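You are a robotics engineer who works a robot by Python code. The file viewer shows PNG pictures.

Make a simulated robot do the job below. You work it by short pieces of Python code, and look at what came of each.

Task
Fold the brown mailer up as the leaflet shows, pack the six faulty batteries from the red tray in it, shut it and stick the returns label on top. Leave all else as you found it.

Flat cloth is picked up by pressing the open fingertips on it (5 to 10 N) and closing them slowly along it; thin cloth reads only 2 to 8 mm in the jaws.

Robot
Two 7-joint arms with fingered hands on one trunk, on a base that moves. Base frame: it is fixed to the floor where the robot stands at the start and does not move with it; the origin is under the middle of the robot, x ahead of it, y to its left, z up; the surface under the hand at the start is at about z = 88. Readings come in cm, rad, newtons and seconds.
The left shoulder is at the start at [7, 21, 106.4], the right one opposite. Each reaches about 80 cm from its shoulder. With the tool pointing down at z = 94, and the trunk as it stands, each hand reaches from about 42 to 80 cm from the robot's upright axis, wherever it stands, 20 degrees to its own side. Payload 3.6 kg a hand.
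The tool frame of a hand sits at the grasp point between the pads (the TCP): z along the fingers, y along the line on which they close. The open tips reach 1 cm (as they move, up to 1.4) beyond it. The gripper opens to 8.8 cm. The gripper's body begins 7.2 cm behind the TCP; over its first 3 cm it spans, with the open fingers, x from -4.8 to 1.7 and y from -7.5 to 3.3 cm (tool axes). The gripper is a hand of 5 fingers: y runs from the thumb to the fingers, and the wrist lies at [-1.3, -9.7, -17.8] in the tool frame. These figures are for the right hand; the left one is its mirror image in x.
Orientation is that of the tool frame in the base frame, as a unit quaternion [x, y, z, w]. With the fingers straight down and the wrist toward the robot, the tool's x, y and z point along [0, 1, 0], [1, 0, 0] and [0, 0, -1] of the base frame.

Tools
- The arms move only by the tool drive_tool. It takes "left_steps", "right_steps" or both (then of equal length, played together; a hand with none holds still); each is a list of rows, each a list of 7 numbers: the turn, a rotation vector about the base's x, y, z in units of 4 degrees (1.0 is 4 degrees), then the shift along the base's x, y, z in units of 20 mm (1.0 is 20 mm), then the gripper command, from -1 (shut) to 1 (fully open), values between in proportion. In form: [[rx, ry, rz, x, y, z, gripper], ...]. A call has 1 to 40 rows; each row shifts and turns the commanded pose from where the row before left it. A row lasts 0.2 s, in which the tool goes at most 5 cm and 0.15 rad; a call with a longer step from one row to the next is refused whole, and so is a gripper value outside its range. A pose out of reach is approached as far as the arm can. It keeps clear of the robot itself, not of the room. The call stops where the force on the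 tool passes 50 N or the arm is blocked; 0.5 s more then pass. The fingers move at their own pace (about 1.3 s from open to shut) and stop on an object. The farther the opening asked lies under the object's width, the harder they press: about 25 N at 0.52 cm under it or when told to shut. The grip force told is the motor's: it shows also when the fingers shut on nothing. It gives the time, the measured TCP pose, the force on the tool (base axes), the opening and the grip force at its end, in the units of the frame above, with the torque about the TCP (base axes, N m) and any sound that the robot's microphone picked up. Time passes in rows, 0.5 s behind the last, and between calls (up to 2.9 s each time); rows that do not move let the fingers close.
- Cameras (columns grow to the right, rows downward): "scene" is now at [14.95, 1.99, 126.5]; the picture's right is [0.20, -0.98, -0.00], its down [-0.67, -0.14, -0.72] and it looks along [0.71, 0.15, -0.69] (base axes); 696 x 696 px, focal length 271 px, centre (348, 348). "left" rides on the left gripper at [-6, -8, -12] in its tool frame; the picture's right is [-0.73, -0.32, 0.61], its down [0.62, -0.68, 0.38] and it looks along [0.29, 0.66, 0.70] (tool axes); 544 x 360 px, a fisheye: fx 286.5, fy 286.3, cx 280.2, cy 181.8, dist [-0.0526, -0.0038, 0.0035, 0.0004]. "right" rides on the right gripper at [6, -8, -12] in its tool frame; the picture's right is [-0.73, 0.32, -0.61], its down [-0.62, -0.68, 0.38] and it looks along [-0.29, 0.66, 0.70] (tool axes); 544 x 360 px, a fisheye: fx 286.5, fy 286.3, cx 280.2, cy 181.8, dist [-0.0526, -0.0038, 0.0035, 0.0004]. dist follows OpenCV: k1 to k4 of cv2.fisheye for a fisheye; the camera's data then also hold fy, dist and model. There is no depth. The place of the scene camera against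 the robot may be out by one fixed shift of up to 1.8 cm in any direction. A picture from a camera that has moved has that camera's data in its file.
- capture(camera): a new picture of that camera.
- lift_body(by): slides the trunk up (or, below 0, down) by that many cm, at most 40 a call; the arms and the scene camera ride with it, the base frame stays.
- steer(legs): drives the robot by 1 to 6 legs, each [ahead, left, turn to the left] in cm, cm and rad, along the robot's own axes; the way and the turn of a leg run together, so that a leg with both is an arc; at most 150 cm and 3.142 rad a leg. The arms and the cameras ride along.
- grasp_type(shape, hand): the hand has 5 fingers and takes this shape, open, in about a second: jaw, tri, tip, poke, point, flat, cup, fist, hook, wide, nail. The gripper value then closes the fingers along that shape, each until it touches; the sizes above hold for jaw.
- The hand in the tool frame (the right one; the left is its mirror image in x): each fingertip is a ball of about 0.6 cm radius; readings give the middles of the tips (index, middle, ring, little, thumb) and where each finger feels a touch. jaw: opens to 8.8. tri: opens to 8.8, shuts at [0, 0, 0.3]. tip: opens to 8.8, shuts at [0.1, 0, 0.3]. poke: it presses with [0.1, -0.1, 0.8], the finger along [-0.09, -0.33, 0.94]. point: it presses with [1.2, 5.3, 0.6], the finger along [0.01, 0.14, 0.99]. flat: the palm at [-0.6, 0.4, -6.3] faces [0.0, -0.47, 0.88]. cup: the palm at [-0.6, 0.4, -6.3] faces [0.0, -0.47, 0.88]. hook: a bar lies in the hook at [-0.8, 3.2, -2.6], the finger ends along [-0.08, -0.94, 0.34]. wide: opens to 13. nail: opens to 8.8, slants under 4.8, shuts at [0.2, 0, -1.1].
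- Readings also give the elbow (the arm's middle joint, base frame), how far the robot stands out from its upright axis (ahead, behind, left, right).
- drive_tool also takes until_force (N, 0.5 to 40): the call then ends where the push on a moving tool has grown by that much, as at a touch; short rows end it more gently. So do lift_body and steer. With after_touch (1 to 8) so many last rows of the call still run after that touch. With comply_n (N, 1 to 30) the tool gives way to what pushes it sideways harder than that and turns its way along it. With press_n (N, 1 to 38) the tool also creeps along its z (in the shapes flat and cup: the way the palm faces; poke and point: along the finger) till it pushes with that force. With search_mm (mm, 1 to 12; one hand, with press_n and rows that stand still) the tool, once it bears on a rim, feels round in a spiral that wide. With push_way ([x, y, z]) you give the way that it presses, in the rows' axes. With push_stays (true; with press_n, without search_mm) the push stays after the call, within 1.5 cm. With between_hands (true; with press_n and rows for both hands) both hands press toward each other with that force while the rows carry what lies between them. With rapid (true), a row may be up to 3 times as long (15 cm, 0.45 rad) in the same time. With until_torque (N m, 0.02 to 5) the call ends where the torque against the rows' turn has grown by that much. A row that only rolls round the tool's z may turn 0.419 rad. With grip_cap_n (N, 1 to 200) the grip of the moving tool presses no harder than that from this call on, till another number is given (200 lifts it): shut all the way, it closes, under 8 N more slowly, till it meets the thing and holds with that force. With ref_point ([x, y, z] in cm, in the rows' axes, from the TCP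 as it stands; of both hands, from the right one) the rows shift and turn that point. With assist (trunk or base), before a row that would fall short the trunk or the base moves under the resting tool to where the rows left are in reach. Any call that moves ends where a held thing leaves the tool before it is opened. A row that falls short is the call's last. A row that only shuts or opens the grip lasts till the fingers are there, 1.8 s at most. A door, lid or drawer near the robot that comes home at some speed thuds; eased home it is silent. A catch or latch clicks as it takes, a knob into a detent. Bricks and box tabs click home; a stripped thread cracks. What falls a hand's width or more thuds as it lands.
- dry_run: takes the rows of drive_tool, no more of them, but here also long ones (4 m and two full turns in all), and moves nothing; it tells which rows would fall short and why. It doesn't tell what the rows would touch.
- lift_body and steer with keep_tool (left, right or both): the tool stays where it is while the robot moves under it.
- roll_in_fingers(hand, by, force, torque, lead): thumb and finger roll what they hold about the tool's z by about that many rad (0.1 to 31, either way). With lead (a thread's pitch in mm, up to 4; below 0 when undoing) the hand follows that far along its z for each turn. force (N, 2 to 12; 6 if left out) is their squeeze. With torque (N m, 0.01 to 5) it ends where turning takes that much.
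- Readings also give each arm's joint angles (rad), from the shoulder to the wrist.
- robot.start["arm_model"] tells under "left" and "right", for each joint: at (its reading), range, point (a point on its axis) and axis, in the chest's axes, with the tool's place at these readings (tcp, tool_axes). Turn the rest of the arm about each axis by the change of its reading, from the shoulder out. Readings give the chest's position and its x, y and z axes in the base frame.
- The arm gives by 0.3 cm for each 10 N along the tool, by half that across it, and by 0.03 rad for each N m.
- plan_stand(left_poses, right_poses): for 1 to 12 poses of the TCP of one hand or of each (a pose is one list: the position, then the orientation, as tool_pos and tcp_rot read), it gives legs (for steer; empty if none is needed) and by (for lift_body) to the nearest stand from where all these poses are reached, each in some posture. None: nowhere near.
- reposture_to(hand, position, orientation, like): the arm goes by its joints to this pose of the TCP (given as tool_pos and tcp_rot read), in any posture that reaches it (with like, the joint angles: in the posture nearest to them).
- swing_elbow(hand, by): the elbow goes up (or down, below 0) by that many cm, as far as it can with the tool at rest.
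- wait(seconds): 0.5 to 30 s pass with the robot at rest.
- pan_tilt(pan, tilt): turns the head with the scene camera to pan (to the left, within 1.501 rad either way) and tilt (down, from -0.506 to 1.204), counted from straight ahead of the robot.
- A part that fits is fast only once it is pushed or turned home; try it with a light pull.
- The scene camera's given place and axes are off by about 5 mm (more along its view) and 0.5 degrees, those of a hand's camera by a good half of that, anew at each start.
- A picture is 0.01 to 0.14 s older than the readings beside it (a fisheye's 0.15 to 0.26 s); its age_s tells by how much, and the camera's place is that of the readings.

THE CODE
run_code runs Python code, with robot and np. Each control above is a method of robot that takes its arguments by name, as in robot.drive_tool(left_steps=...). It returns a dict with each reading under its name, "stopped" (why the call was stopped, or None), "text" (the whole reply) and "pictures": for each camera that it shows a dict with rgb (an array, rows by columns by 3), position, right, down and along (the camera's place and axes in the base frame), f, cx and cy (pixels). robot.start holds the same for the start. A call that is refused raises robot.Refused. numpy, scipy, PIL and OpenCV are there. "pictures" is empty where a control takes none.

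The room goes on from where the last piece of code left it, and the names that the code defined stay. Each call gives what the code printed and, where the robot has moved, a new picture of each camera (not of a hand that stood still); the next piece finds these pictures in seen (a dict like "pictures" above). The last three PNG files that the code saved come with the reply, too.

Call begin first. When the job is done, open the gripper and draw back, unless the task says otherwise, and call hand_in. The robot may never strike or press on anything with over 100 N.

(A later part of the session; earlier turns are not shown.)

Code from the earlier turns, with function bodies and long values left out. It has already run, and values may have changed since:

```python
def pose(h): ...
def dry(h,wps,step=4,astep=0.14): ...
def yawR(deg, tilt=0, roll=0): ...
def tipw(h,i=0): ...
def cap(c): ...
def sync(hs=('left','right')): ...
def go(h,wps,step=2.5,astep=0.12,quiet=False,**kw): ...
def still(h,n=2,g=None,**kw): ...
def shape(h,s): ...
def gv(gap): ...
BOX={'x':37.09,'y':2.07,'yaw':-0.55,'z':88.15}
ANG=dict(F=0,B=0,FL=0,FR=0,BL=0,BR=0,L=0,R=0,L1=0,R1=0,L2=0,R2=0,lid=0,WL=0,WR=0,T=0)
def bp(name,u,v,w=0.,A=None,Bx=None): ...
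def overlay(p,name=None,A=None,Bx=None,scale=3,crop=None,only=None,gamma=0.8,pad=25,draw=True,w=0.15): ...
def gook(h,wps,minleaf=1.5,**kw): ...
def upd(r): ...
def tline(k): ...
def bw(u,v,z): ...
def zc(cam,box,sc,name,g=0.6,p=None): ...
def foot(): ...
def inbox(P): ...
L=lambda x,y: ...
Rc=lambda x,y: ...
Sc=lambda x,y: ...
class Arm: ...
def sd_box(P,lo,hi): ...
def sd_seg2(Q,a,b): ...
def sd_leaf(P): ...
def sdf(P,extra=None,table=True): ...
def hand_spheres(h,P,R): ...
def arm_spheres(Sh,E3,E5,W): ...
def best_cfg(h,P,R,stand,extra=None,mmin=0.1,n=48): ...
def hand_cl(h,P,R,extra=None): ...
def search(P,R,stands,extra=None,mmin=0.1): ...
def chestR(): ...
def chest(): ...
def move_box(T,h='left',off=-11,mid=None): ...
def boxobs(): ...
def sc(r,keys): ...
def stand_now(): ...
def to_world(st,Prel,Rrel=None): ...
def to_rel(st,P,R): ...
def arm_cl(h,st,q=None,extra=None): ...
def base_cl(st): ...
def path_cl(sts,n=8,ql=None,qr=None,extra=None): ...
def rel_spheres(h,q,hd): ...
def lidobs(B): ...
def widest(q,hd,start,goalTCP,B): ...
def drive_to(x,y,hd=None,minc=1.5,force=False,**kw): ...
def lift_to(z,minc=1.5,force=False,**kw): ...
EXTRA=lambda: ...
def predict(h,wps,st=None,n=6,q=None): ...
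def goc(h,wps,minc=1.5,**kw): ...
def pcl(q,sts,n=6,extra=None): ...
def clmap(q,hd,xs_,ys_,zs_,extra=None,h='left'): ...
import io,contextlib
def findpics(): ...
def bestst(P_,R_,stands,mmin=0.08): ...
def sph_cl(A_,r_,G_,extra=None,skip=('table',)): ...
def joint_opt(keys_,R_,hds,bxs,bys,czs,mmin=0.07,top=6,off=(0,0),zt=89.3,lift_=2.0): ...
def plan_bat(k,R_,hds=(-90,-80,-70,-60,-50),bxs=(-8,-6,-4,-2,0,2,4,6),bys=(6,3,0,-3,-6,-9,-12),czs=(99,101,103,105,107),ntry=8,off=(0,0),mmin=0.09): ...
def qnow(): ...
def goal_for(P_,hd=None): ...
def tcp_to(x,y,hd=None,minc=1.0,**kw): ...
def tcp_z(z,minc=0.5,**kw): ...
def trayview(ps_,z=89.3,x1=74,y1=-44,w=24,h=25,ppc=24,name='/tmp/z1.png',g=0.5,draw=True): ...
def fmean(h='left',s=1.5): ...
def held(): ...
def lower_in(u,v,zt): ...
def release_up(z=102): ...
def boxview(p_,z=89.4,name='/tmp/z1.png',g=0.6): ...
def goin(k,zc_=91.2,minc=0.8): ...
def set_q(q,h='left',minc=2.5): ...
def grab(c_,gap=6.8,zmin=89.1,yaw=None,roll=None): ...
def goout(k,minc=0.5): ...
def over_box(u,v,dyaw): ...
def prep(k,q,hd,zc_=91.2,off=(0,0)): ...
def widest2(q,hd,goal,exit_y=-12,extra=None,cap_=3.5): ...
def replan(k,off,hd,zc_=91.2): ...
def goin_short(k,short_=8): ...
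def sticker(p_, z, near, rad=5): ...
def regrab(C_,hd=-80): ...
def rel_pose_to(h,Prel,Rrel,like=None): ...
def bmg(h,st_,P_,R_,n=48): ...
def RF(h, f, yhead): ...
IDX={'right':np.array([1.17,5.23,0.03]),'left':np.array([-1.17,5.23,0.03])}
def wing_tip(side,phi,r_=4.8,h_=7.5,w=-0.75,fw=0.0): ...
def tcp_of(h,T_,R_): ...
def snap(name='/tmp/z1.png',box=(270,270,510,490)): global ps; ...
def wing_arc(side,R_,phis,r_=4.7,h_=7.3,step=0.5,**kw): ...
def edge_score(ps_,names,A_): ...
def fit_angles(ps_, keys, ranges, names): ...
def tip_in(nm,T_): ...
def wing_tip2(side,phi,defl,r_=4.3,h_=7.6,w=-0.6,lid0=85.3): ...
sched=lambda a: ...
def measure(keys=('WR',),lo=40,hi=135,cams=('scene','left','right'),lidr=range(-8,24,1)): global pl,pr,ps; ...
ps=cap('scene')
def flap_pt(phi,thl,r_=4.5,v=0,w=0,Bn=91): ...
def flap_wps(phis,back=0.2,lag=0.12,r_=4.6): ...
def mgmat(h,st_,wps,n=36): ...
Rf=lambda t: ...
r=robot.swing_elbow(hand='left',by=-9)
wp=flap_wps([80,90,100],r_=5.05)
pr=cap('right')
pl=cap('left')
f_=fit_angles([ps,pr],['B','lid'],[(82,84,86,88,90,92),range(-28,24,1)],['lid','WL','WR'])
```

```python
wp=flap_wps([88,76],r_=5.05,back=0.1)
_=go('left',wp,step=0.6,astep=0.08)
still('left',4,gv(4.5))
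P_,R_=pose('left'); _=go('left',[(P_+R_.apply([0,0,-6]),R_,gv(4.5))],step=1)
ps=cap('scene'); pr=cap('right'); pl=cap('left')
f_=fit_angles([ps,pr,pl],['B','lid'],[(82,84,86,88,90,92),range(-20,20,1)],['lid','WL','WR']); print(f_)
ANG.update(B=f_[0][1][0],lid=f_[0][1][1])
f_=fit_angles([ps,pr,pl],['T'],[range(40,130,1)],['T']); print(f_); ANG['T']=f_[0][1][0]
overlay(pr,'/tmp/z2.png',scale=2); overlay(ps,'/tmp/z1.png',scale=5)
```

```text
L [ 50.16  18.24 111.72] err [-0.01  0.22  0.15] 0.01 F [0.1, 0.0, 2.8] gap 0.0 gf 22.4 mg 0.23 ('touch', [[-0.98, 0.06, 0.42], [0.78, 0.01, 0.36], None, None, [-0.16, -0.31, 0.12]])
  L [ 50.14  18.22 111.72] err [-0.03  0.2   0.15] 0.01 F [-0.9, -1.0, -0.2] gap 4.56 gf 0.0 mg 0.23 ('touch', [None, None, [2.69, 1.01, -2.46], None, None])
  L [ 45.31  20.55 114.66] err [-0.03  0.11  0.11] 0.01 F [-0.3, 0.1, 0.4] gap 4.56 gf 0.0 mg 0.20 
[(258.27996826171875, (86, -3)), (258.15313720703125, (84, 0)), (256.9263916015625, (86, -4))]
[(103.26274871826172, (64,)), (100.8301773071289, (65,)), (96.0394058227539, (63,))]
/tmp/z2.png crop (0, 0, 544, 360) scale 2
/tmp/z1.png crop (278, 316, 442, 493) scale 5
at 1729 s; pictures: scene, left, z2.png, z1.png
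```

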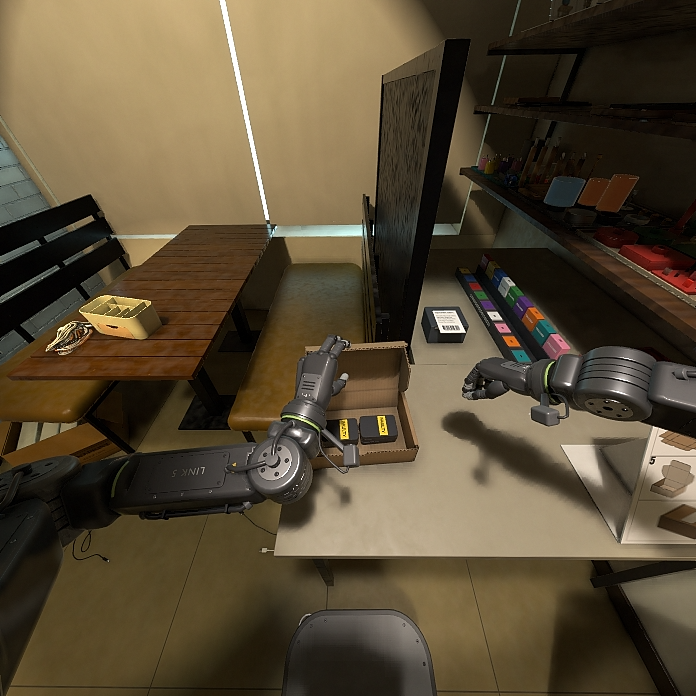

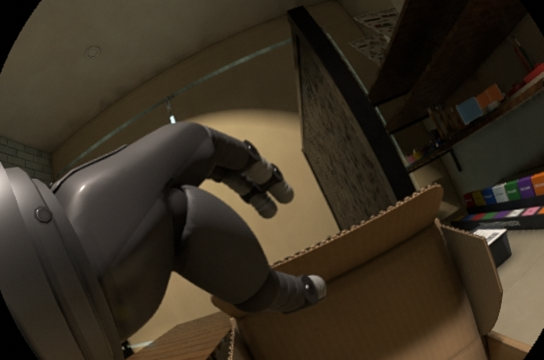

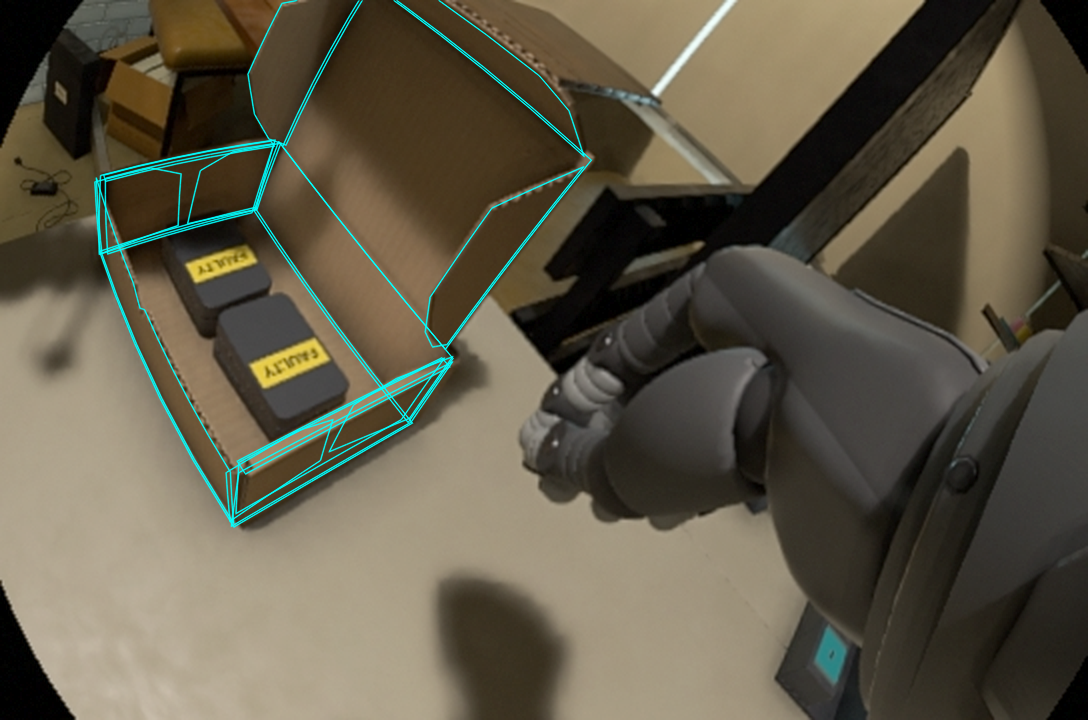

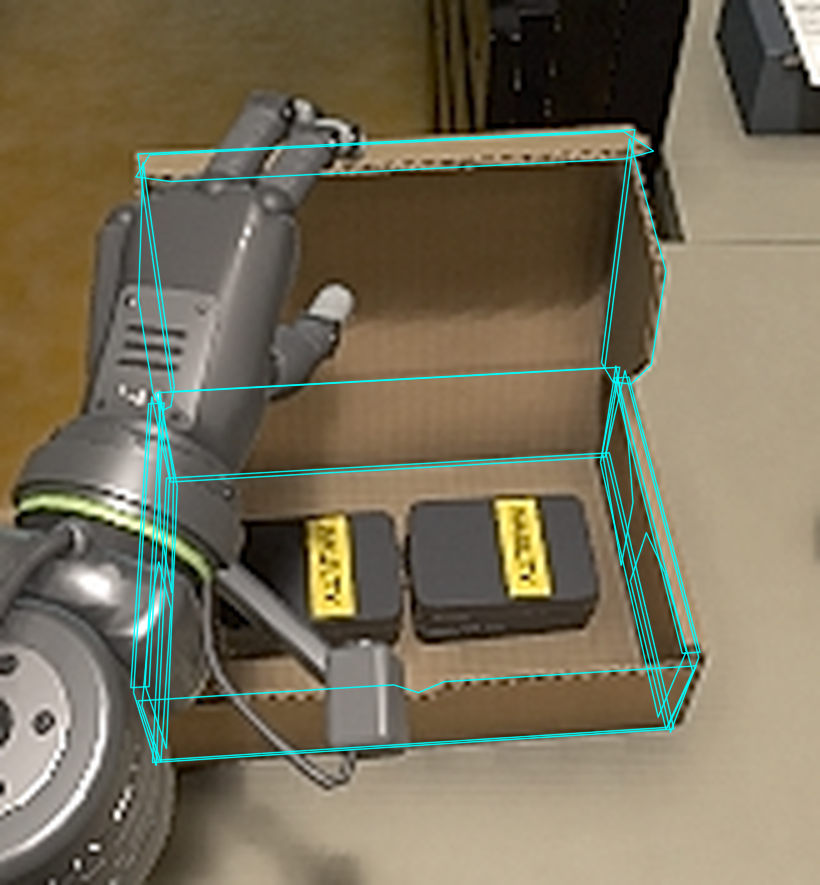

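```python
P_,R_=pose('left'); _=go('left',[(np.array([42,28,122.]),R_,gv(4.5))],step=2)
shape('left','jaw'); still('left',6,-1,grip_cap_n=25); print(tline('left_fingertips'))
def Aset(th,phi=None,Bn=90):
    A_=dict(ANG); A_.update(B=Bn,lid=180-th-Bn)
    if phi is not None: A_['T']=phi
    return A_
RA=yawR(BOX['yaw']-72,12,-15); print(RA.as_matrix().round(2))
def A_tcp(th,h_=12.3,v=3,w=-0.9,Bn=90): return bp('lid',14.475+h_,v,w,Aset(th,None,Bn))-RA.apply([-0.5,-0.2,0.22])
wpA=[(A_tcp(97,w=-2.5,Bn=85)+[0,0,12],RA,-1),(A_tcp(97,w=-2.5,Bn=85),RA,-1)]+[(A_tcp(t),RA,-1) for t in (80,60,35,0)]+[(A_tcp(25,h_=2.5),RA,-1)]
print([np.round(w[0],1).tolist() for w in wpA]); print([bmg('left',stand_now(),w[0],w[1]) for w in wpA])
```

```text
EXTRA {'left hand out of reach, approached as far as the arm can': 'row 5 (row 5: joint 4 at its end (1 is at the shoulder); short by 1.9 cm and 0.0 rad)'}
   >> left hand out of reach, approached as far as the arm can: row 5 (row 5: joint 4 at its end (1 is at the shoulder); short by 1.9 cm and 0.0 rad)
  L [ 43.19  25.81 119.44] err [0. 0. 0.] 0.00 F [-0.4, 0.7, 0.1] gap 4.56 gf 0.1 mg 0.00 
   * left hand out of reach, approached as far as the arm can row 5 (row 5: joint 4 at its end (1 is at the shoulder); short by 1.9 cm and 0.0 rad)
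  L [ 43.19  25.77 119.48] err [ 0.   -0.04  0.04] 0.00 F [0.6, 0.5, 0.0] gap 0.01 gf 0.1 mg 0.00 
left_fingertips: [[-0.51, 1.44, 0.23], [0.88, 0.1, 0.33], [2.46, 0.17, -0.02], [3.62, 0.47, -0.98], [-0.14, -0.14, 0.18]]
[[ 0.92  0.35 -0.17]
 [ 0.3  -0.91 -0.28]
 [-0.25  0.21 -0.94]]
[[58.0, 21.4, 119.2], [58.0, 21.4, 107.2], [52.2, 21.1, 107.6], [48.0, 20.9, 106.4], [43.9, 20.7, 103.1], [41.1, 20.6, 96.2], [51.5, 21.1, 97.2]]
[(0.36, array([ 1.86,  0.31, -2.09,  0.87, -0.22,  1.06,  2.17]), array([ 32.,  46., 136.])), (0.47, array([ 1.62,  0.3 , -2.05,  0.84, -0.27,  0.94,  2.02]), array([ 33.,  46., 129.])), (0.66, array([ 1.63,  0.52, -1.9 ,  1.3 , -0.58,  0.75,  2.26]), array([ 30.,  52., 130.])), (0.68, array([ 1.46,  0.65, -1.66,  1.52,  2.18, -0.74, -0.62]), array([ 28.,  56., 126.])), (0.78, array([ 1.42,  0.71, -1.73,  1.69,  2.08, -0.6 , -0.54]), array([ 27.,  57., 125.])), (0.81, array([ 1.15,  0.72, -1.59,  1.7 ,  1.85, -0.58, -0.52]), array([ 25.,  57., 119.])), (0.71, array([ 1.39,  0.47, -1.86,  1.18, -0.61,  0.69,  2.1 ]), array([ 30.,  51., 123.]))]
at 1739 s; pictures: scene, left
```

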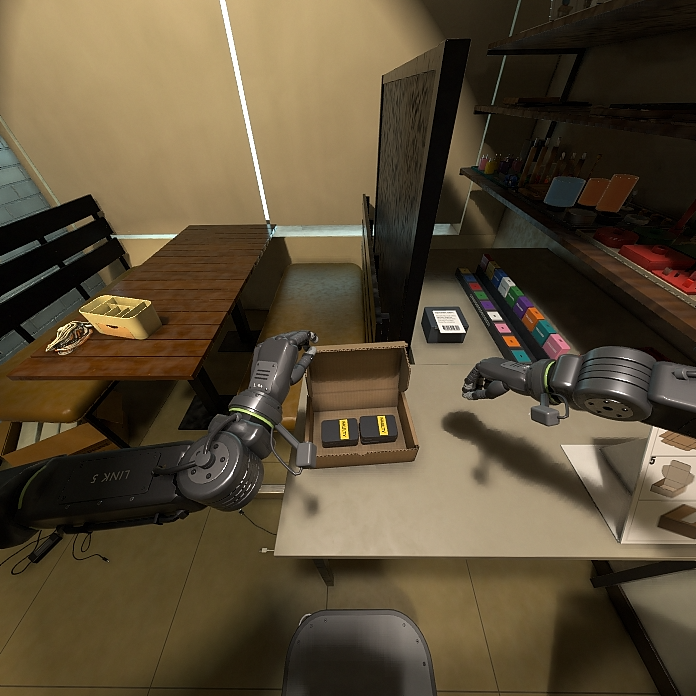

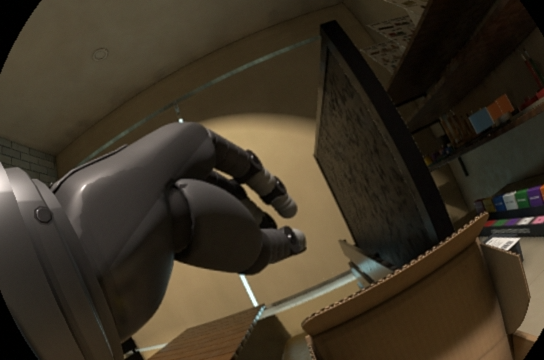

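```python
def repost(h,P_,R_,like):
    r=robot.reposture_to(hand=h,position=[float(a) for a in P_],orientation=[float(a) for a in R_.as_quat()],like=[float(a) for a in like]); upd(r); sync()
    print(h,r['stopped'],tline(h+'_joint angles'),np.round(pose(h)[0],1),tline(h+'_elbow'))
repost('left',[54,26,123],RA,[1.86,0.4,-2.0,1.1,-0.3,1.0,2.15])
still('left',3,0); still('left',6,-1); print(tline('left_fingertips'))
with contextlib.redirect_stdout(io.StringIO()): d_=dry('left',wpA[:5])
print(d_['text'][:200])
_=go('left',wpA[:2],step=1.5,until_force=4)
snap(box=(260,240,500,480))
```

```text
left None left_joint angles: [1.988, 0.564, -2.019, 1.218, -0.368, 1.025, 2.295] [ 54.1  26.  122.9] left_elbow: [28.31, 53.7, 138.33]
  L [ 54.1   26.03 122.9 ] err [ 0.   -0.01 -0.03] 0.00 F [0.6, 0.1, -0.3] gap 4.35 gf 0.0 mg 0.39 
  L [ 54.1   26.03 122.9 ] err [ 0.   -0.01 -0.03] 0.00 F [-0.5, 0.0, 0.5] gap 0.02 gf 25.1 mg 0.39 
left_fingertips: [[-0.53, -0.04, 0.25], [0.84, 0.41, 0.27], [2.23, 0.21, -0.04], [3.59, 0.42, -0.99], [0.05, 0.28, -0.1]]
every row is in reach
left fingertips at the last pose, as now bent (base frame): [[43.2, 20.4, 103.0], [44.6, 20.4, 102.8], [45.9, 21.1, 102.7], [47.4, 21.6, 103.3], [43.9, 20.5, 103.2]]
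  L [ 58.07  21.43 107.26] err [0.08 0.01 0.06] 0.00 F [1.5, 0.3, -0.4] gap 0.02 gf 24.7 mg 0.50
at 1754 s; pictures: scene, left, z1.png
```

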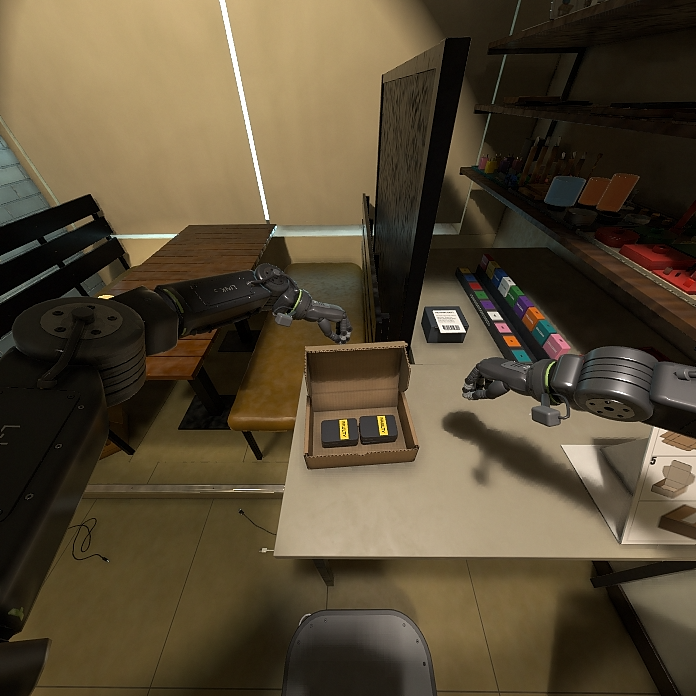

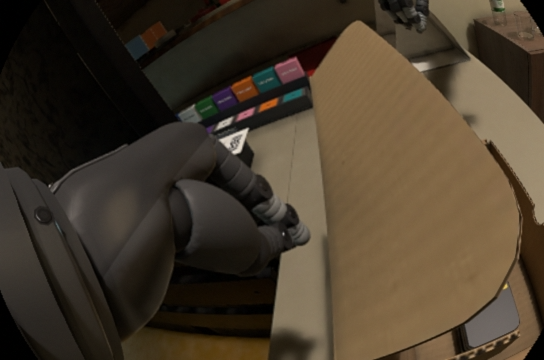

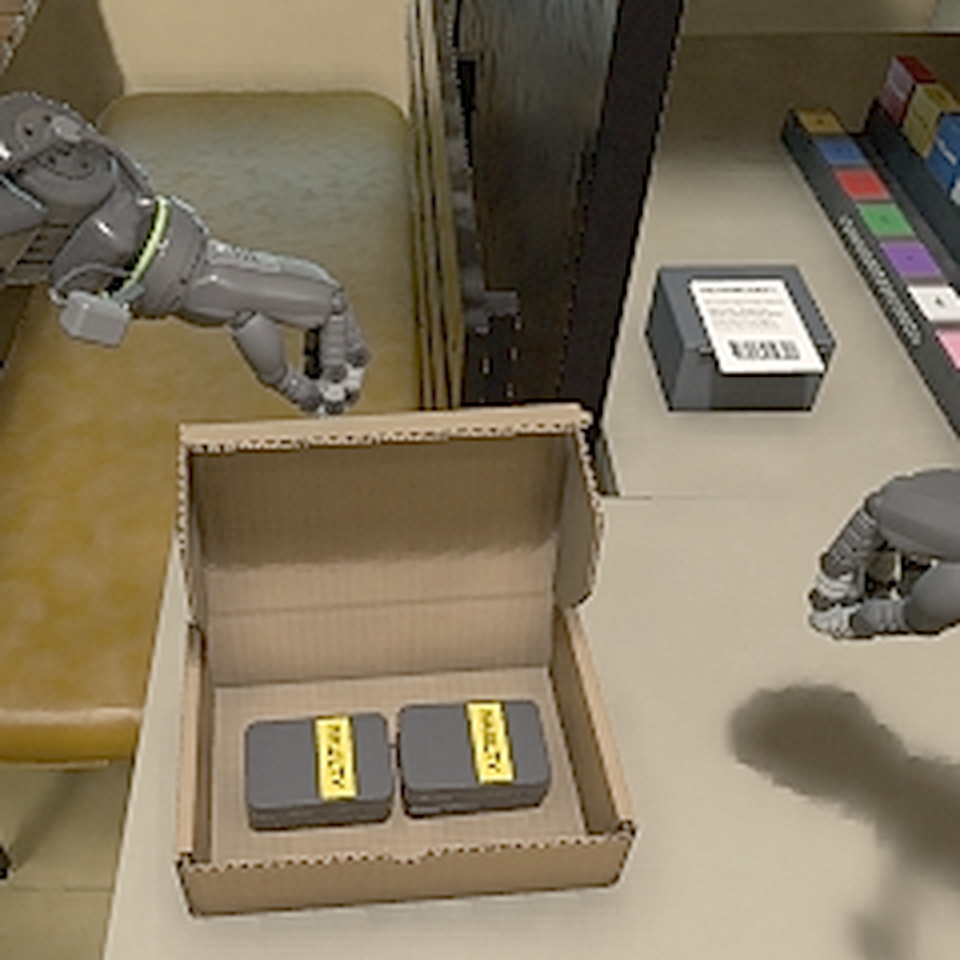

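```python
_=go('left',[(A_tcp(t),RA,-1) for t in (92,85,78,71,64,58)],step=0.5,until_force=5)
snap(box=(280,300,460,480)); pr=cap('right'); zc('right',(20,20,300,290),4,'/tmp/z2.png',p=pr)
```

```text
L [ 47.5   20.89 106.3 ] err [-0.15  0.    0.07] 0.00 F [2.8, -0.8, -0.4] gap 0.02 gf 24.8 mg 0.43
at 1760 s; pictures: scene, left, z1.png, z2.png
```

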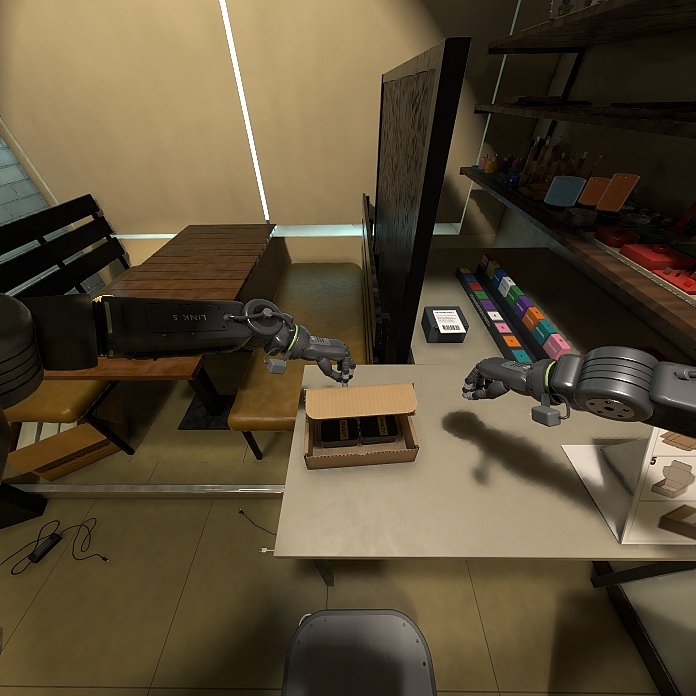

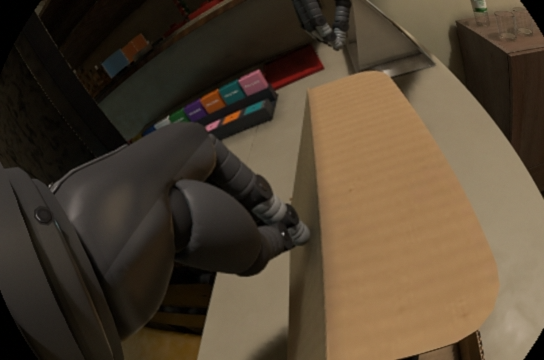

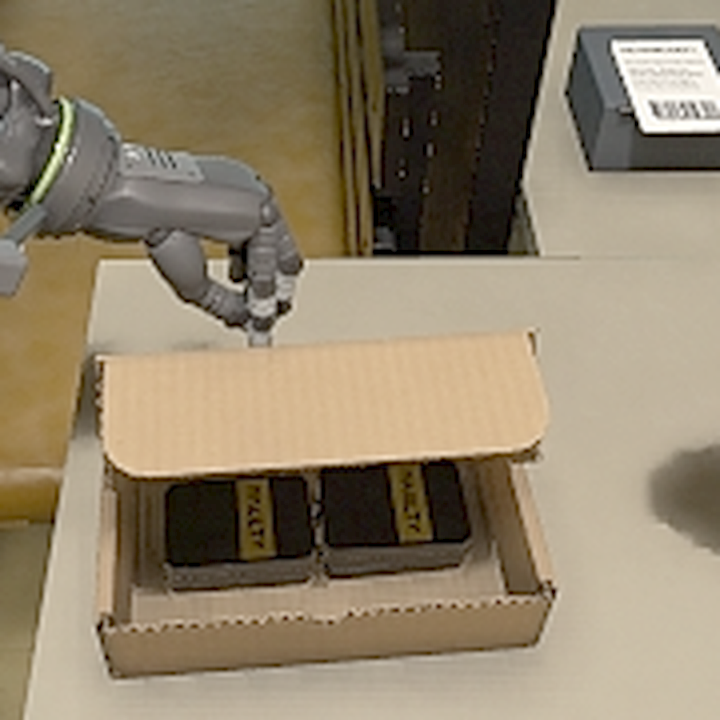

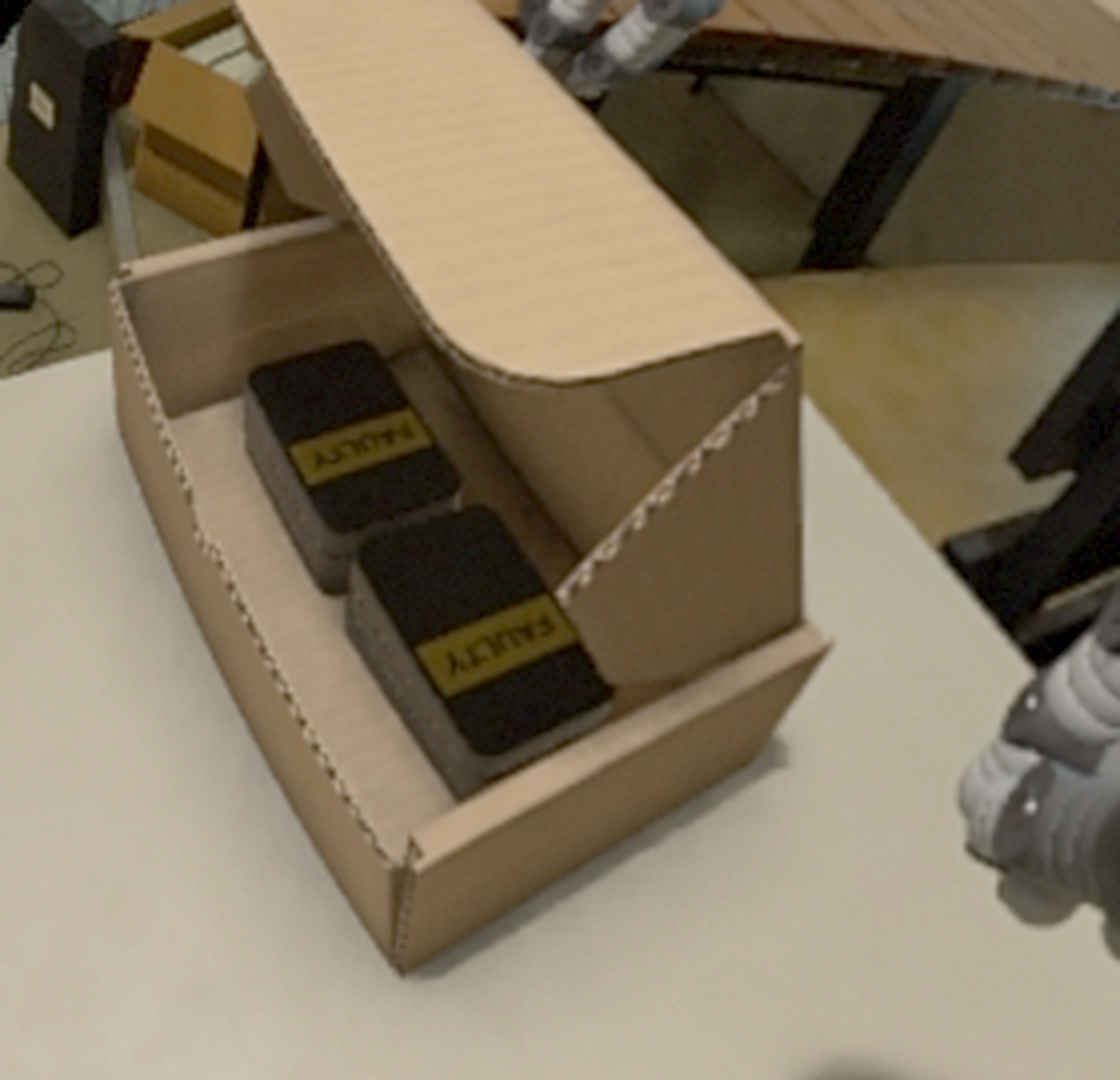

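```python
_=go('left',[(A_tcp(t),RA,-1) for t in (53,48,43,39,35)],step=0.3,until_force=3)
print(fmean())
snap(box=(280,320,460,480)); pr=cap('right'); zc('right',(20,40,300,290),4,'/tmp/z2.png',p=pr)
f_=fit_angles([ps,pr],['B','lid'],[(86,88,90,92),range(30,70,1)],['lid','T']); print(f_)
```

```text
L [ 43.66  20.79 103.06] err [-0.19  0.1  -0.06] 0.01 F [1.0, 0.4, 0.8] gap 0.02 gf 24.7 mg 0.38 
(array([1.7, 0.3, 1. ]), array([ 0.  ,  0.  , -0.01]))
[(192.98263549804688, (92, 52)), (188.99057006835938, (90, 55)), (178.82029724121094, (92, 53))]
at 1766 s; pictures: scene, left, z1.png, z2.png
```

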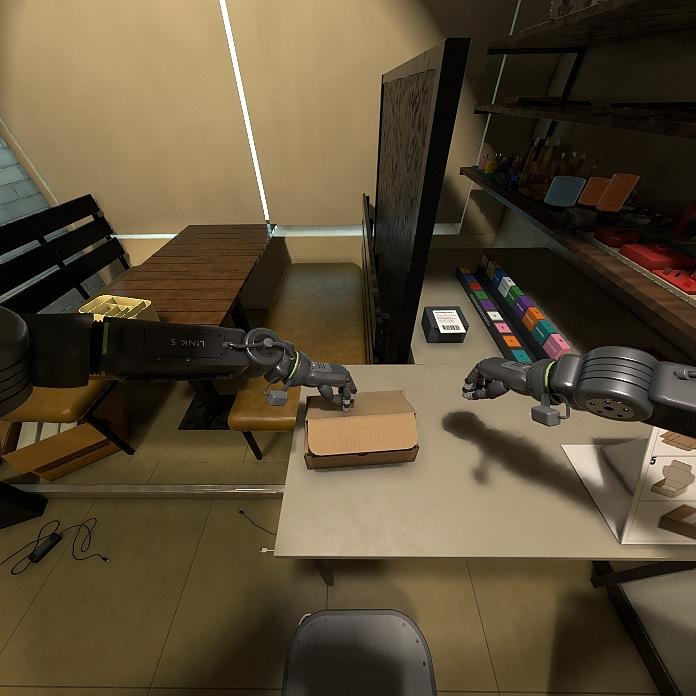

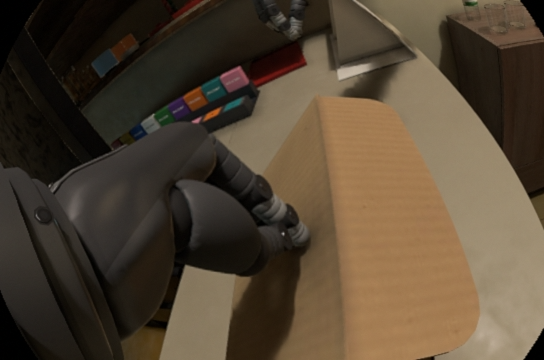

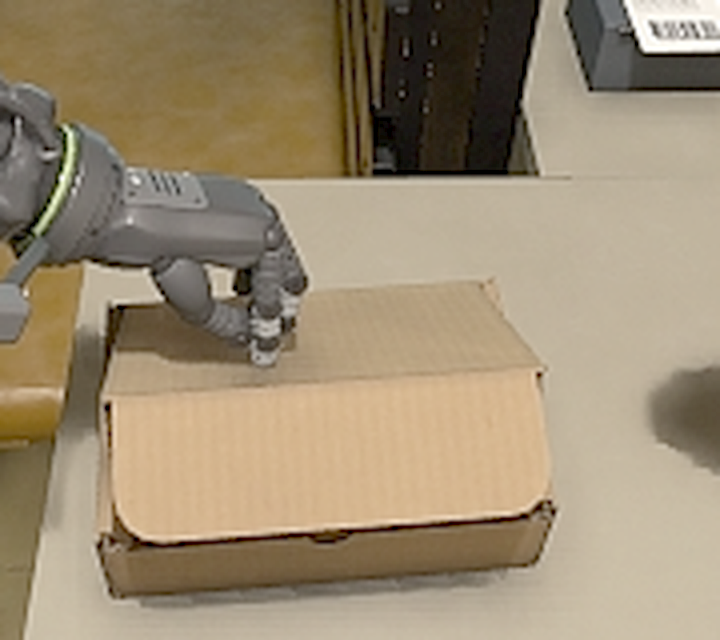

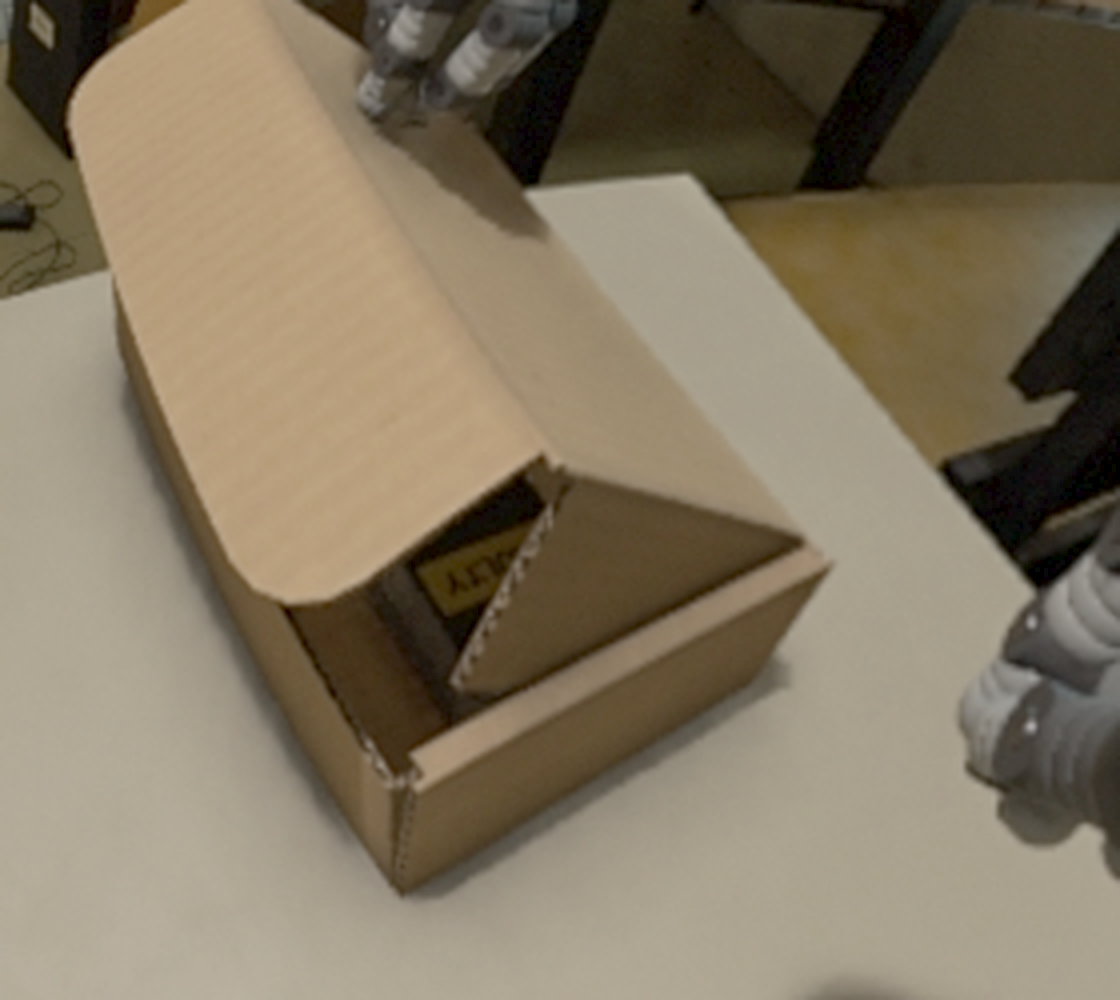

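```python
shape('right','point')
RB=RF('right',(0.70,0.38,-0.60),30); print(RB.as_matrix().round(2))
def B_tip(th,phi,Bn=90,r_=4.9,v=0,w=-0.8): return bp('T',28.975+r_,v,w,Aset(th,phi,Bn))
wpB=[(tcp_of('right',B_tip(35,64,w=-4)+[0,-3,1],RB),RB,1),(tcp_of('right',B_tip(35,64,w=-2),RB),RB,1)]
tst=wpB+[(tcp_of('right',B_tip(t,a),RB),RB,1) for t,a in ((35,80),(33,98),(22,100))]
print([np.round(inbox(w[0]+RB.apply(IDX['right'])),2).tolist() for w in tst])
print([bmg('right',stand_now(),w[0],w[1]) for w in tst]); print(tline('right_joint angles'))
with contextlib.redirect_stdout(io.StringIO()): d_=dry('right',tst)
print(d_['text'][:300]); print(predict('right',tst))
```

```text
[[-0.54  0.58  0.61]
 [ 0.84  0.41  0.36]
 [-0.04  0.71 -0.71]]
[[-10.83, -3.0, 105.64], [-9.71, -0.0, 102.89], [-8.48, 0.0, 100.62], [-7.53, -0.0, 98.99], [-7.82, -0.0, 96.01]]
[(0.05, array([ 1.44,  0.81, -2.51,  2.46,  2.23,  1.35, -1.14]), array([ 24., -24., 124.])), (0.18, array([ 1.09,  0.83, -2.14,  2.34,  2.23,  1.2 , -1.3 ]), array([ 22., -24., 117.])), (0.27, array([ 1.  ,  0.82, -2.06,  2.24,  2.19,  1.12, -1.27]), array([ 21., -23., 115.])), (0.35, array([ 0.77,  0.85, -1.82,  2.17,  2.14,  0.97, -1.32]), array([ 17., -24., 112.])), (0.44, array([ 0.66,  0.83, -1.76,  2.07,  2.04,  0.93, -1.27]), array([ 16., -23., 111.]))]
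right_joint angles: [1.82, 1.349, -2.044, 2.236, 1.107, -0.571, 0.716]
every row is in reach
right fingertips at the last pose, as now bent (base frame): [[37.8, 17.6, 96.3], [32.5, 11.7, 95.1], [32.9, 10.5, 95.4], [33.3, 9.5, 95.6], [34.7, 16.7, 96.1]]
[((7.7, 'wing'), 0.01, [15.0, -28.0, 117.0]), ((6.2, 'box'), 0.07, [18.0, -25.0, 114.0]), ((3.6, 'box'), 0.19, [17.0, -25.0, 113.0]), ((1.8, 'box'), 0.29, [16.0, -24.0, 112.0]), ((-0.8, 'box'), 0.36, [15.0, -23.0, 110.0])]
at 1767 s; pictures: scene
```

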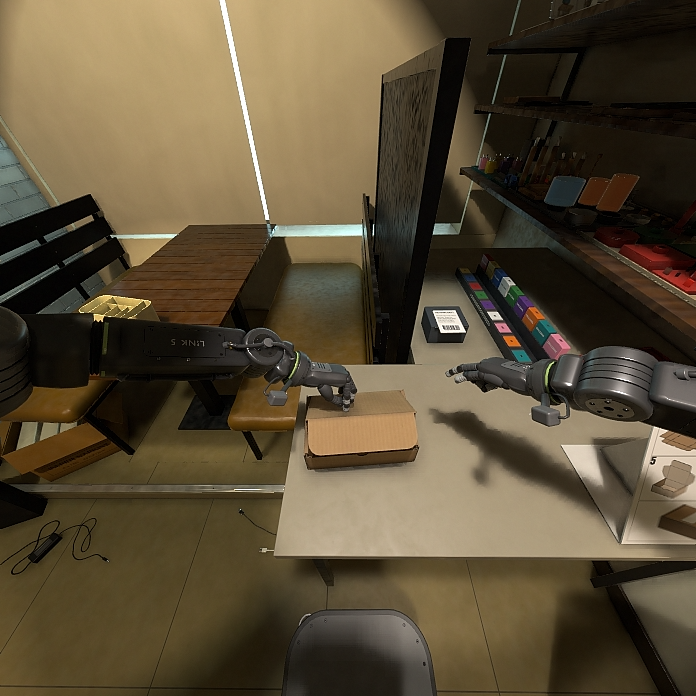

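```python
RB=RF('right',(0.60,0.45,-0.66),38)
wpB=[(tcp_of('right',B_tip(35,64,w=-3.0,r_=4,v=-14),RB),RB,1),(tcp_of('right',B_tip(35,64,w=-2.2,r_=4.6),RB),RB,1)]
tst=wpB+[(tcp_of('right',B_tip(t,a),RB),RB,1) for t,a in ((35,80),(33,98),(22,100))]
o_=predict('right',tst); print(o_)
with contextlib.redirect_stdout(io.StringIO()): d_=dry('right',tst)
print(d_['text'][:100])
if min(x[1] for x in o_)>0.04 and 'every row' in d_['text']:
    sync(['right'])
    _=gook('right',wpB,step=1.5,until_force=4)
    print(arm_cl('right',stand_now(),None,{}),tline('right_elbow'))
    snap(box=(280,320,460,500))
    _=go('right',[(tcp_of('right',B_tip(35,a),RB),RB,1) for a in (64,72,80)],step=0.3,until_force=4.5)
    pr=cap('right'); pl=cap('left')
```

```text
[((7.6, 'wing'), 0.16, [7.0, -33.0, 125.0]), ((6.4, 'box'), 0.15, [20.0, -26.0, 119.0]), ((3.7, 'box'), 0.17, [20.0, -26.0, 117.0]), ((2.0, 'box'), 0.27, [19.0, -25.0, 116.0]), ((-1.0, 'box'), 0.35, [18.0, -25.0, 114.0])]
every row is in reach
right fingertips at the last pose, as now bent (base frame): [[37.9, 17.6, 96.
  R [33.77 13.9  99.75] err [-0.07  0.17 -0.12] 0.00 F [1.0, -0.5, 0.3] gap 8.06 gf 0.2 mg 0.14 
(9.3, 'leaf') right_elbow: [18.16, -26.55, 116.86]
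  R [34.79 13.74 97.22] err [-0.1  -0.04 -0.05] 0.00 F [-1.9, 0.3, 0.9] gap 0.0 gf 0.0 mg 0.24 ('touch', [[0.93, 5.34, 0.44], None, None, None, None])
at 1780 s; pictures: scene, right, z1.png
```

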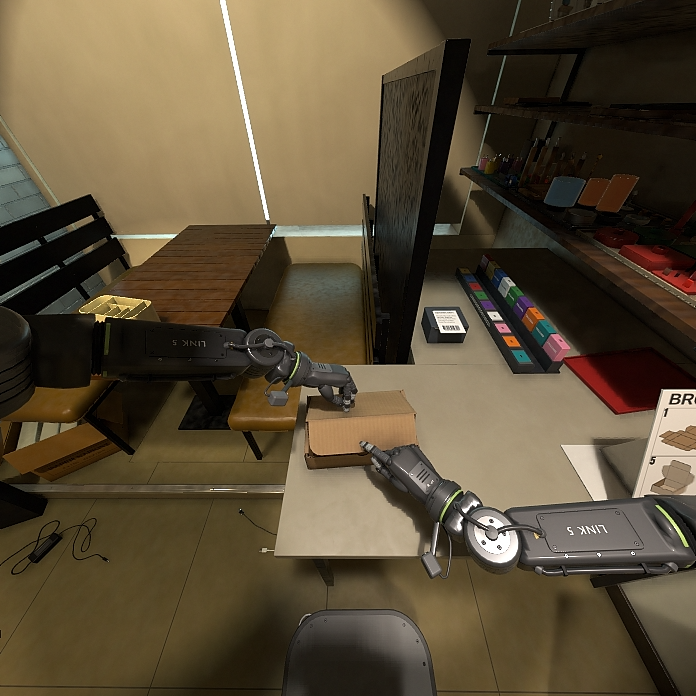

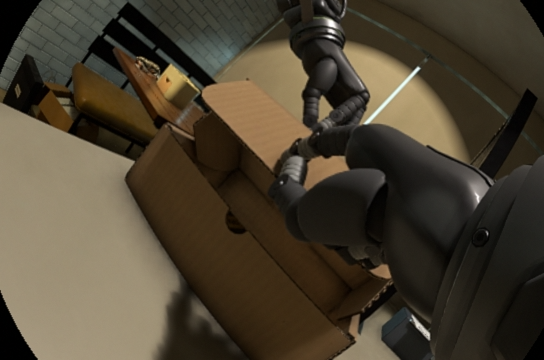

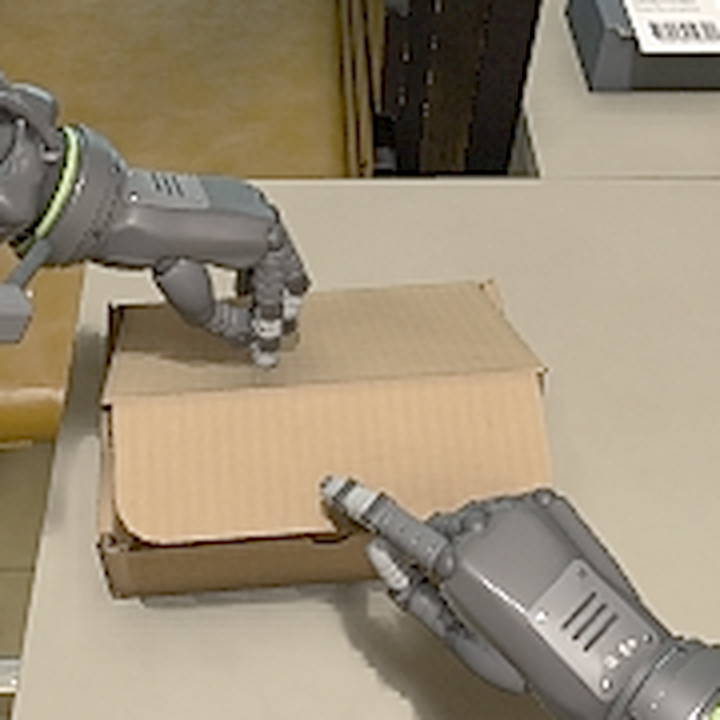

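```python
sync(['left'])
_=go('left',[(A_tcp(35,w=-3.2),RA,-1)],step=0.4)
ps=cap('scene'); pr=cap('right'); pl=cap('left')
f_=fit_angles([ps,pr,pl],['lid','T'],[range(44,66,1),range(66,96,2)],['lid','T']); print(ANG['B'],f_,tline('right_wrist_force'))
_=go('left',[(bw(4,2,105),RA,-1),(bw(11.5,1.5,100),RA,-1),(bw(11,1.5,91),RA,-1)],step=1.2,until_force=5)
_=go('left',[(bw(8.3,1.5,91),RA,-1)],step=0.2,until_force=1.5)
print(inbox(pose('left')[0]),[np.round(inbox(tipw('left',i)),2) for i in (0,4)])
```

```text
L [ 45.28  20.73 105.11] err [ 0.11 -0.03  0.11] 0.01 F [0.7, -0.5, 0.3] gap 0.02 gf 24.9 mg 0.39 
86 [(141.5014190673828, (63, 66)), (124.42655181884766, (63, 68)), (123.28752899169922, (62, 70))] right_wrist_force: [-2.3, 0.2, 1.2]
  L [56.52 20.01 91.05] err [0.04 0.16 0.05] 0.01 F [0.2, 0.1, 0.5] gap 0.02 gf 25.2 mg 0.50 
  EXTRA {'stopped in row 14 (left hand)': "the force on the tool changed by as much as was asked; the commanded pose now lies on the row's line, as far along as the tool got"}
STOPPED: stopped in row 14 (left hand): the force on the tool changed by as much as was asked; the commanded pose now lies on the row's line, as far along as the tool got
  L [54.19 19.72 91.27] err [0. 0. 0.] 0.00 F [1.1, 0.5, 0.3] gap 0.02 gf 25.1 mg 0.60 
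[ 8.71  1.49 91.27] [array([ 8.22,  1.39, 91.1 ]), array([ 8.87,  1.23, 91.32])]
at 1796 s; pictures: scene, left
```

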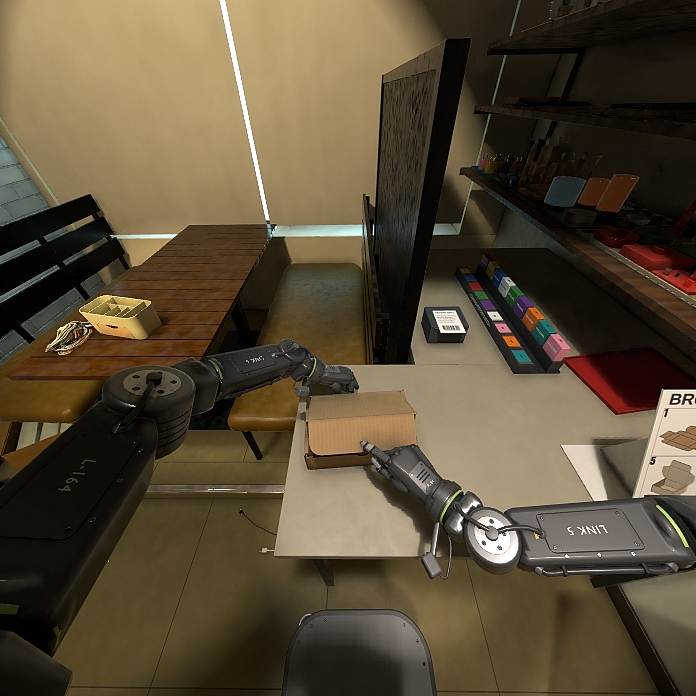

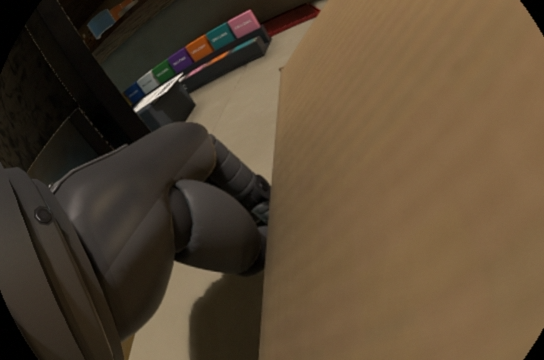

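```python
ps=cap('scene'); pr=cap('right')
f_=fit_angles([ps,pr],['B','lid','T'],[(86,88,90,92),range(48,64,1),range(68,90,2)],['lid','T']); print(f_)
ANG.update(zip(['B','lid','T'],f_[0][1]))
f_=fit_angles([ps,pr],['F'],[range(76,94)],['F']); print(f_); ANG['F']=f_[0][1][0]
overlay(pr,'/tmp/z2.png',scale=3,crop=(100,40,420,360))
print(tip_in('T',tipw('right',0)),inbox(bp('T',35.35,0,0)),inbox(bp('F',-14.58,3,0)),inbox(tipw('right',0)))
```

```text
[(175.28131103515625, (92, 53, 80)), (174.75222778320312, (92, 53, 78)), (167.48696899414062, (90, 55, 80))]
[(133.73886108398438, (84,)), (131.70352172851562, (85,)), (130.97677612304688, (83,))]
/tmp/z2.png crop (100, 40, 420, 360) scale 3
[33.68 -0.09 -0.6 ] [-9.21  0.   99.  ] [-8.17  3.   95.27] [ -8.45  -0.09 100.61]
at 1796 s; pictures: z2.png
```

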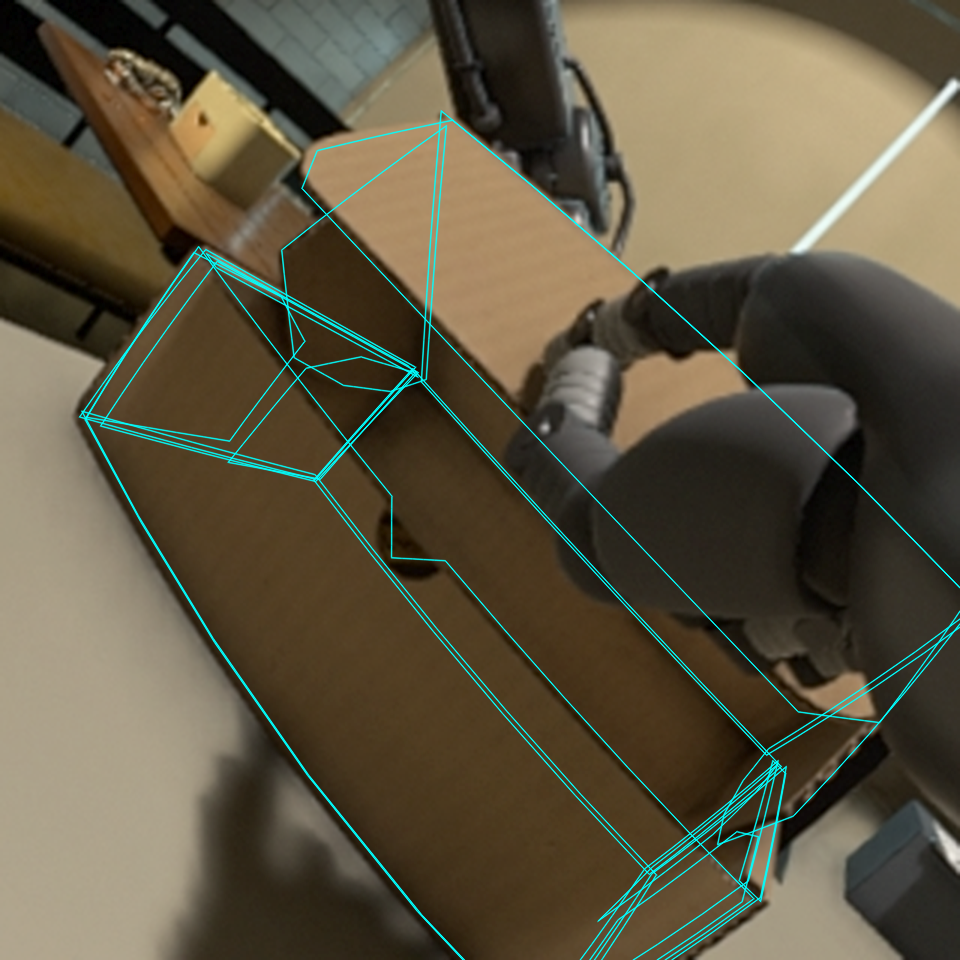

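```python
sync(['right'])
Bw=lambda u,z,v=0:(tcp_of('right',bw(u,v,z),RB),RB,1)
_=go('right',[Bw(-7.6,99.2),Bw(-7.2,97.7)],step=0.25,until_force=8)
print(inbox(tipw('right',0)),tline('left_wrist_force'))
ps=cap('scene'); pr=cap('right')
f_=fit_angles([ps,pr],['B','lid','T'],[(84,86,88,90,92),range(56,74,1),range(86,108,2)],['lid','T']); print(f_)
ANG.update(zip(['B','lid','T'],f_[0][1]))
overlay(pr,'/tmp/z2.png',scale=3,crop=(100,0,420,320)); zc('scene',(280,360,440,490),6,'/tmp/z1.png',p=ps)
print(tip_in('T',tipw('right',0)),inbox(bp('T',35.35,0,0)))
```

```text
R [36.08 13.91 94.5 ] err [-0.1   0.06  0.14] 0.01 F [-3.9, -1.4, 2.2] gap 0.0 gf 0.0 mg 0.36 ('touch', [[0.94, 5.76, 0.41], None, None, None, None])
[-7.29 -0.05 97.89] left_wrist_force: [2.2, 0.9, -0.5]
[(160.59371948242188, (92, 59, 100)), (157.53033447265625, (92, 59, 102)), (156.72640991210938, (92, 59, 98))]
/tmp/z2.png crop (100, 0, 420, 320) scale 3
[33.66 -0.05 -0.27] [-7.58 -0.   96.2 ]
at 1800 s; pictures: scene, right, z2.png, z1.png
```

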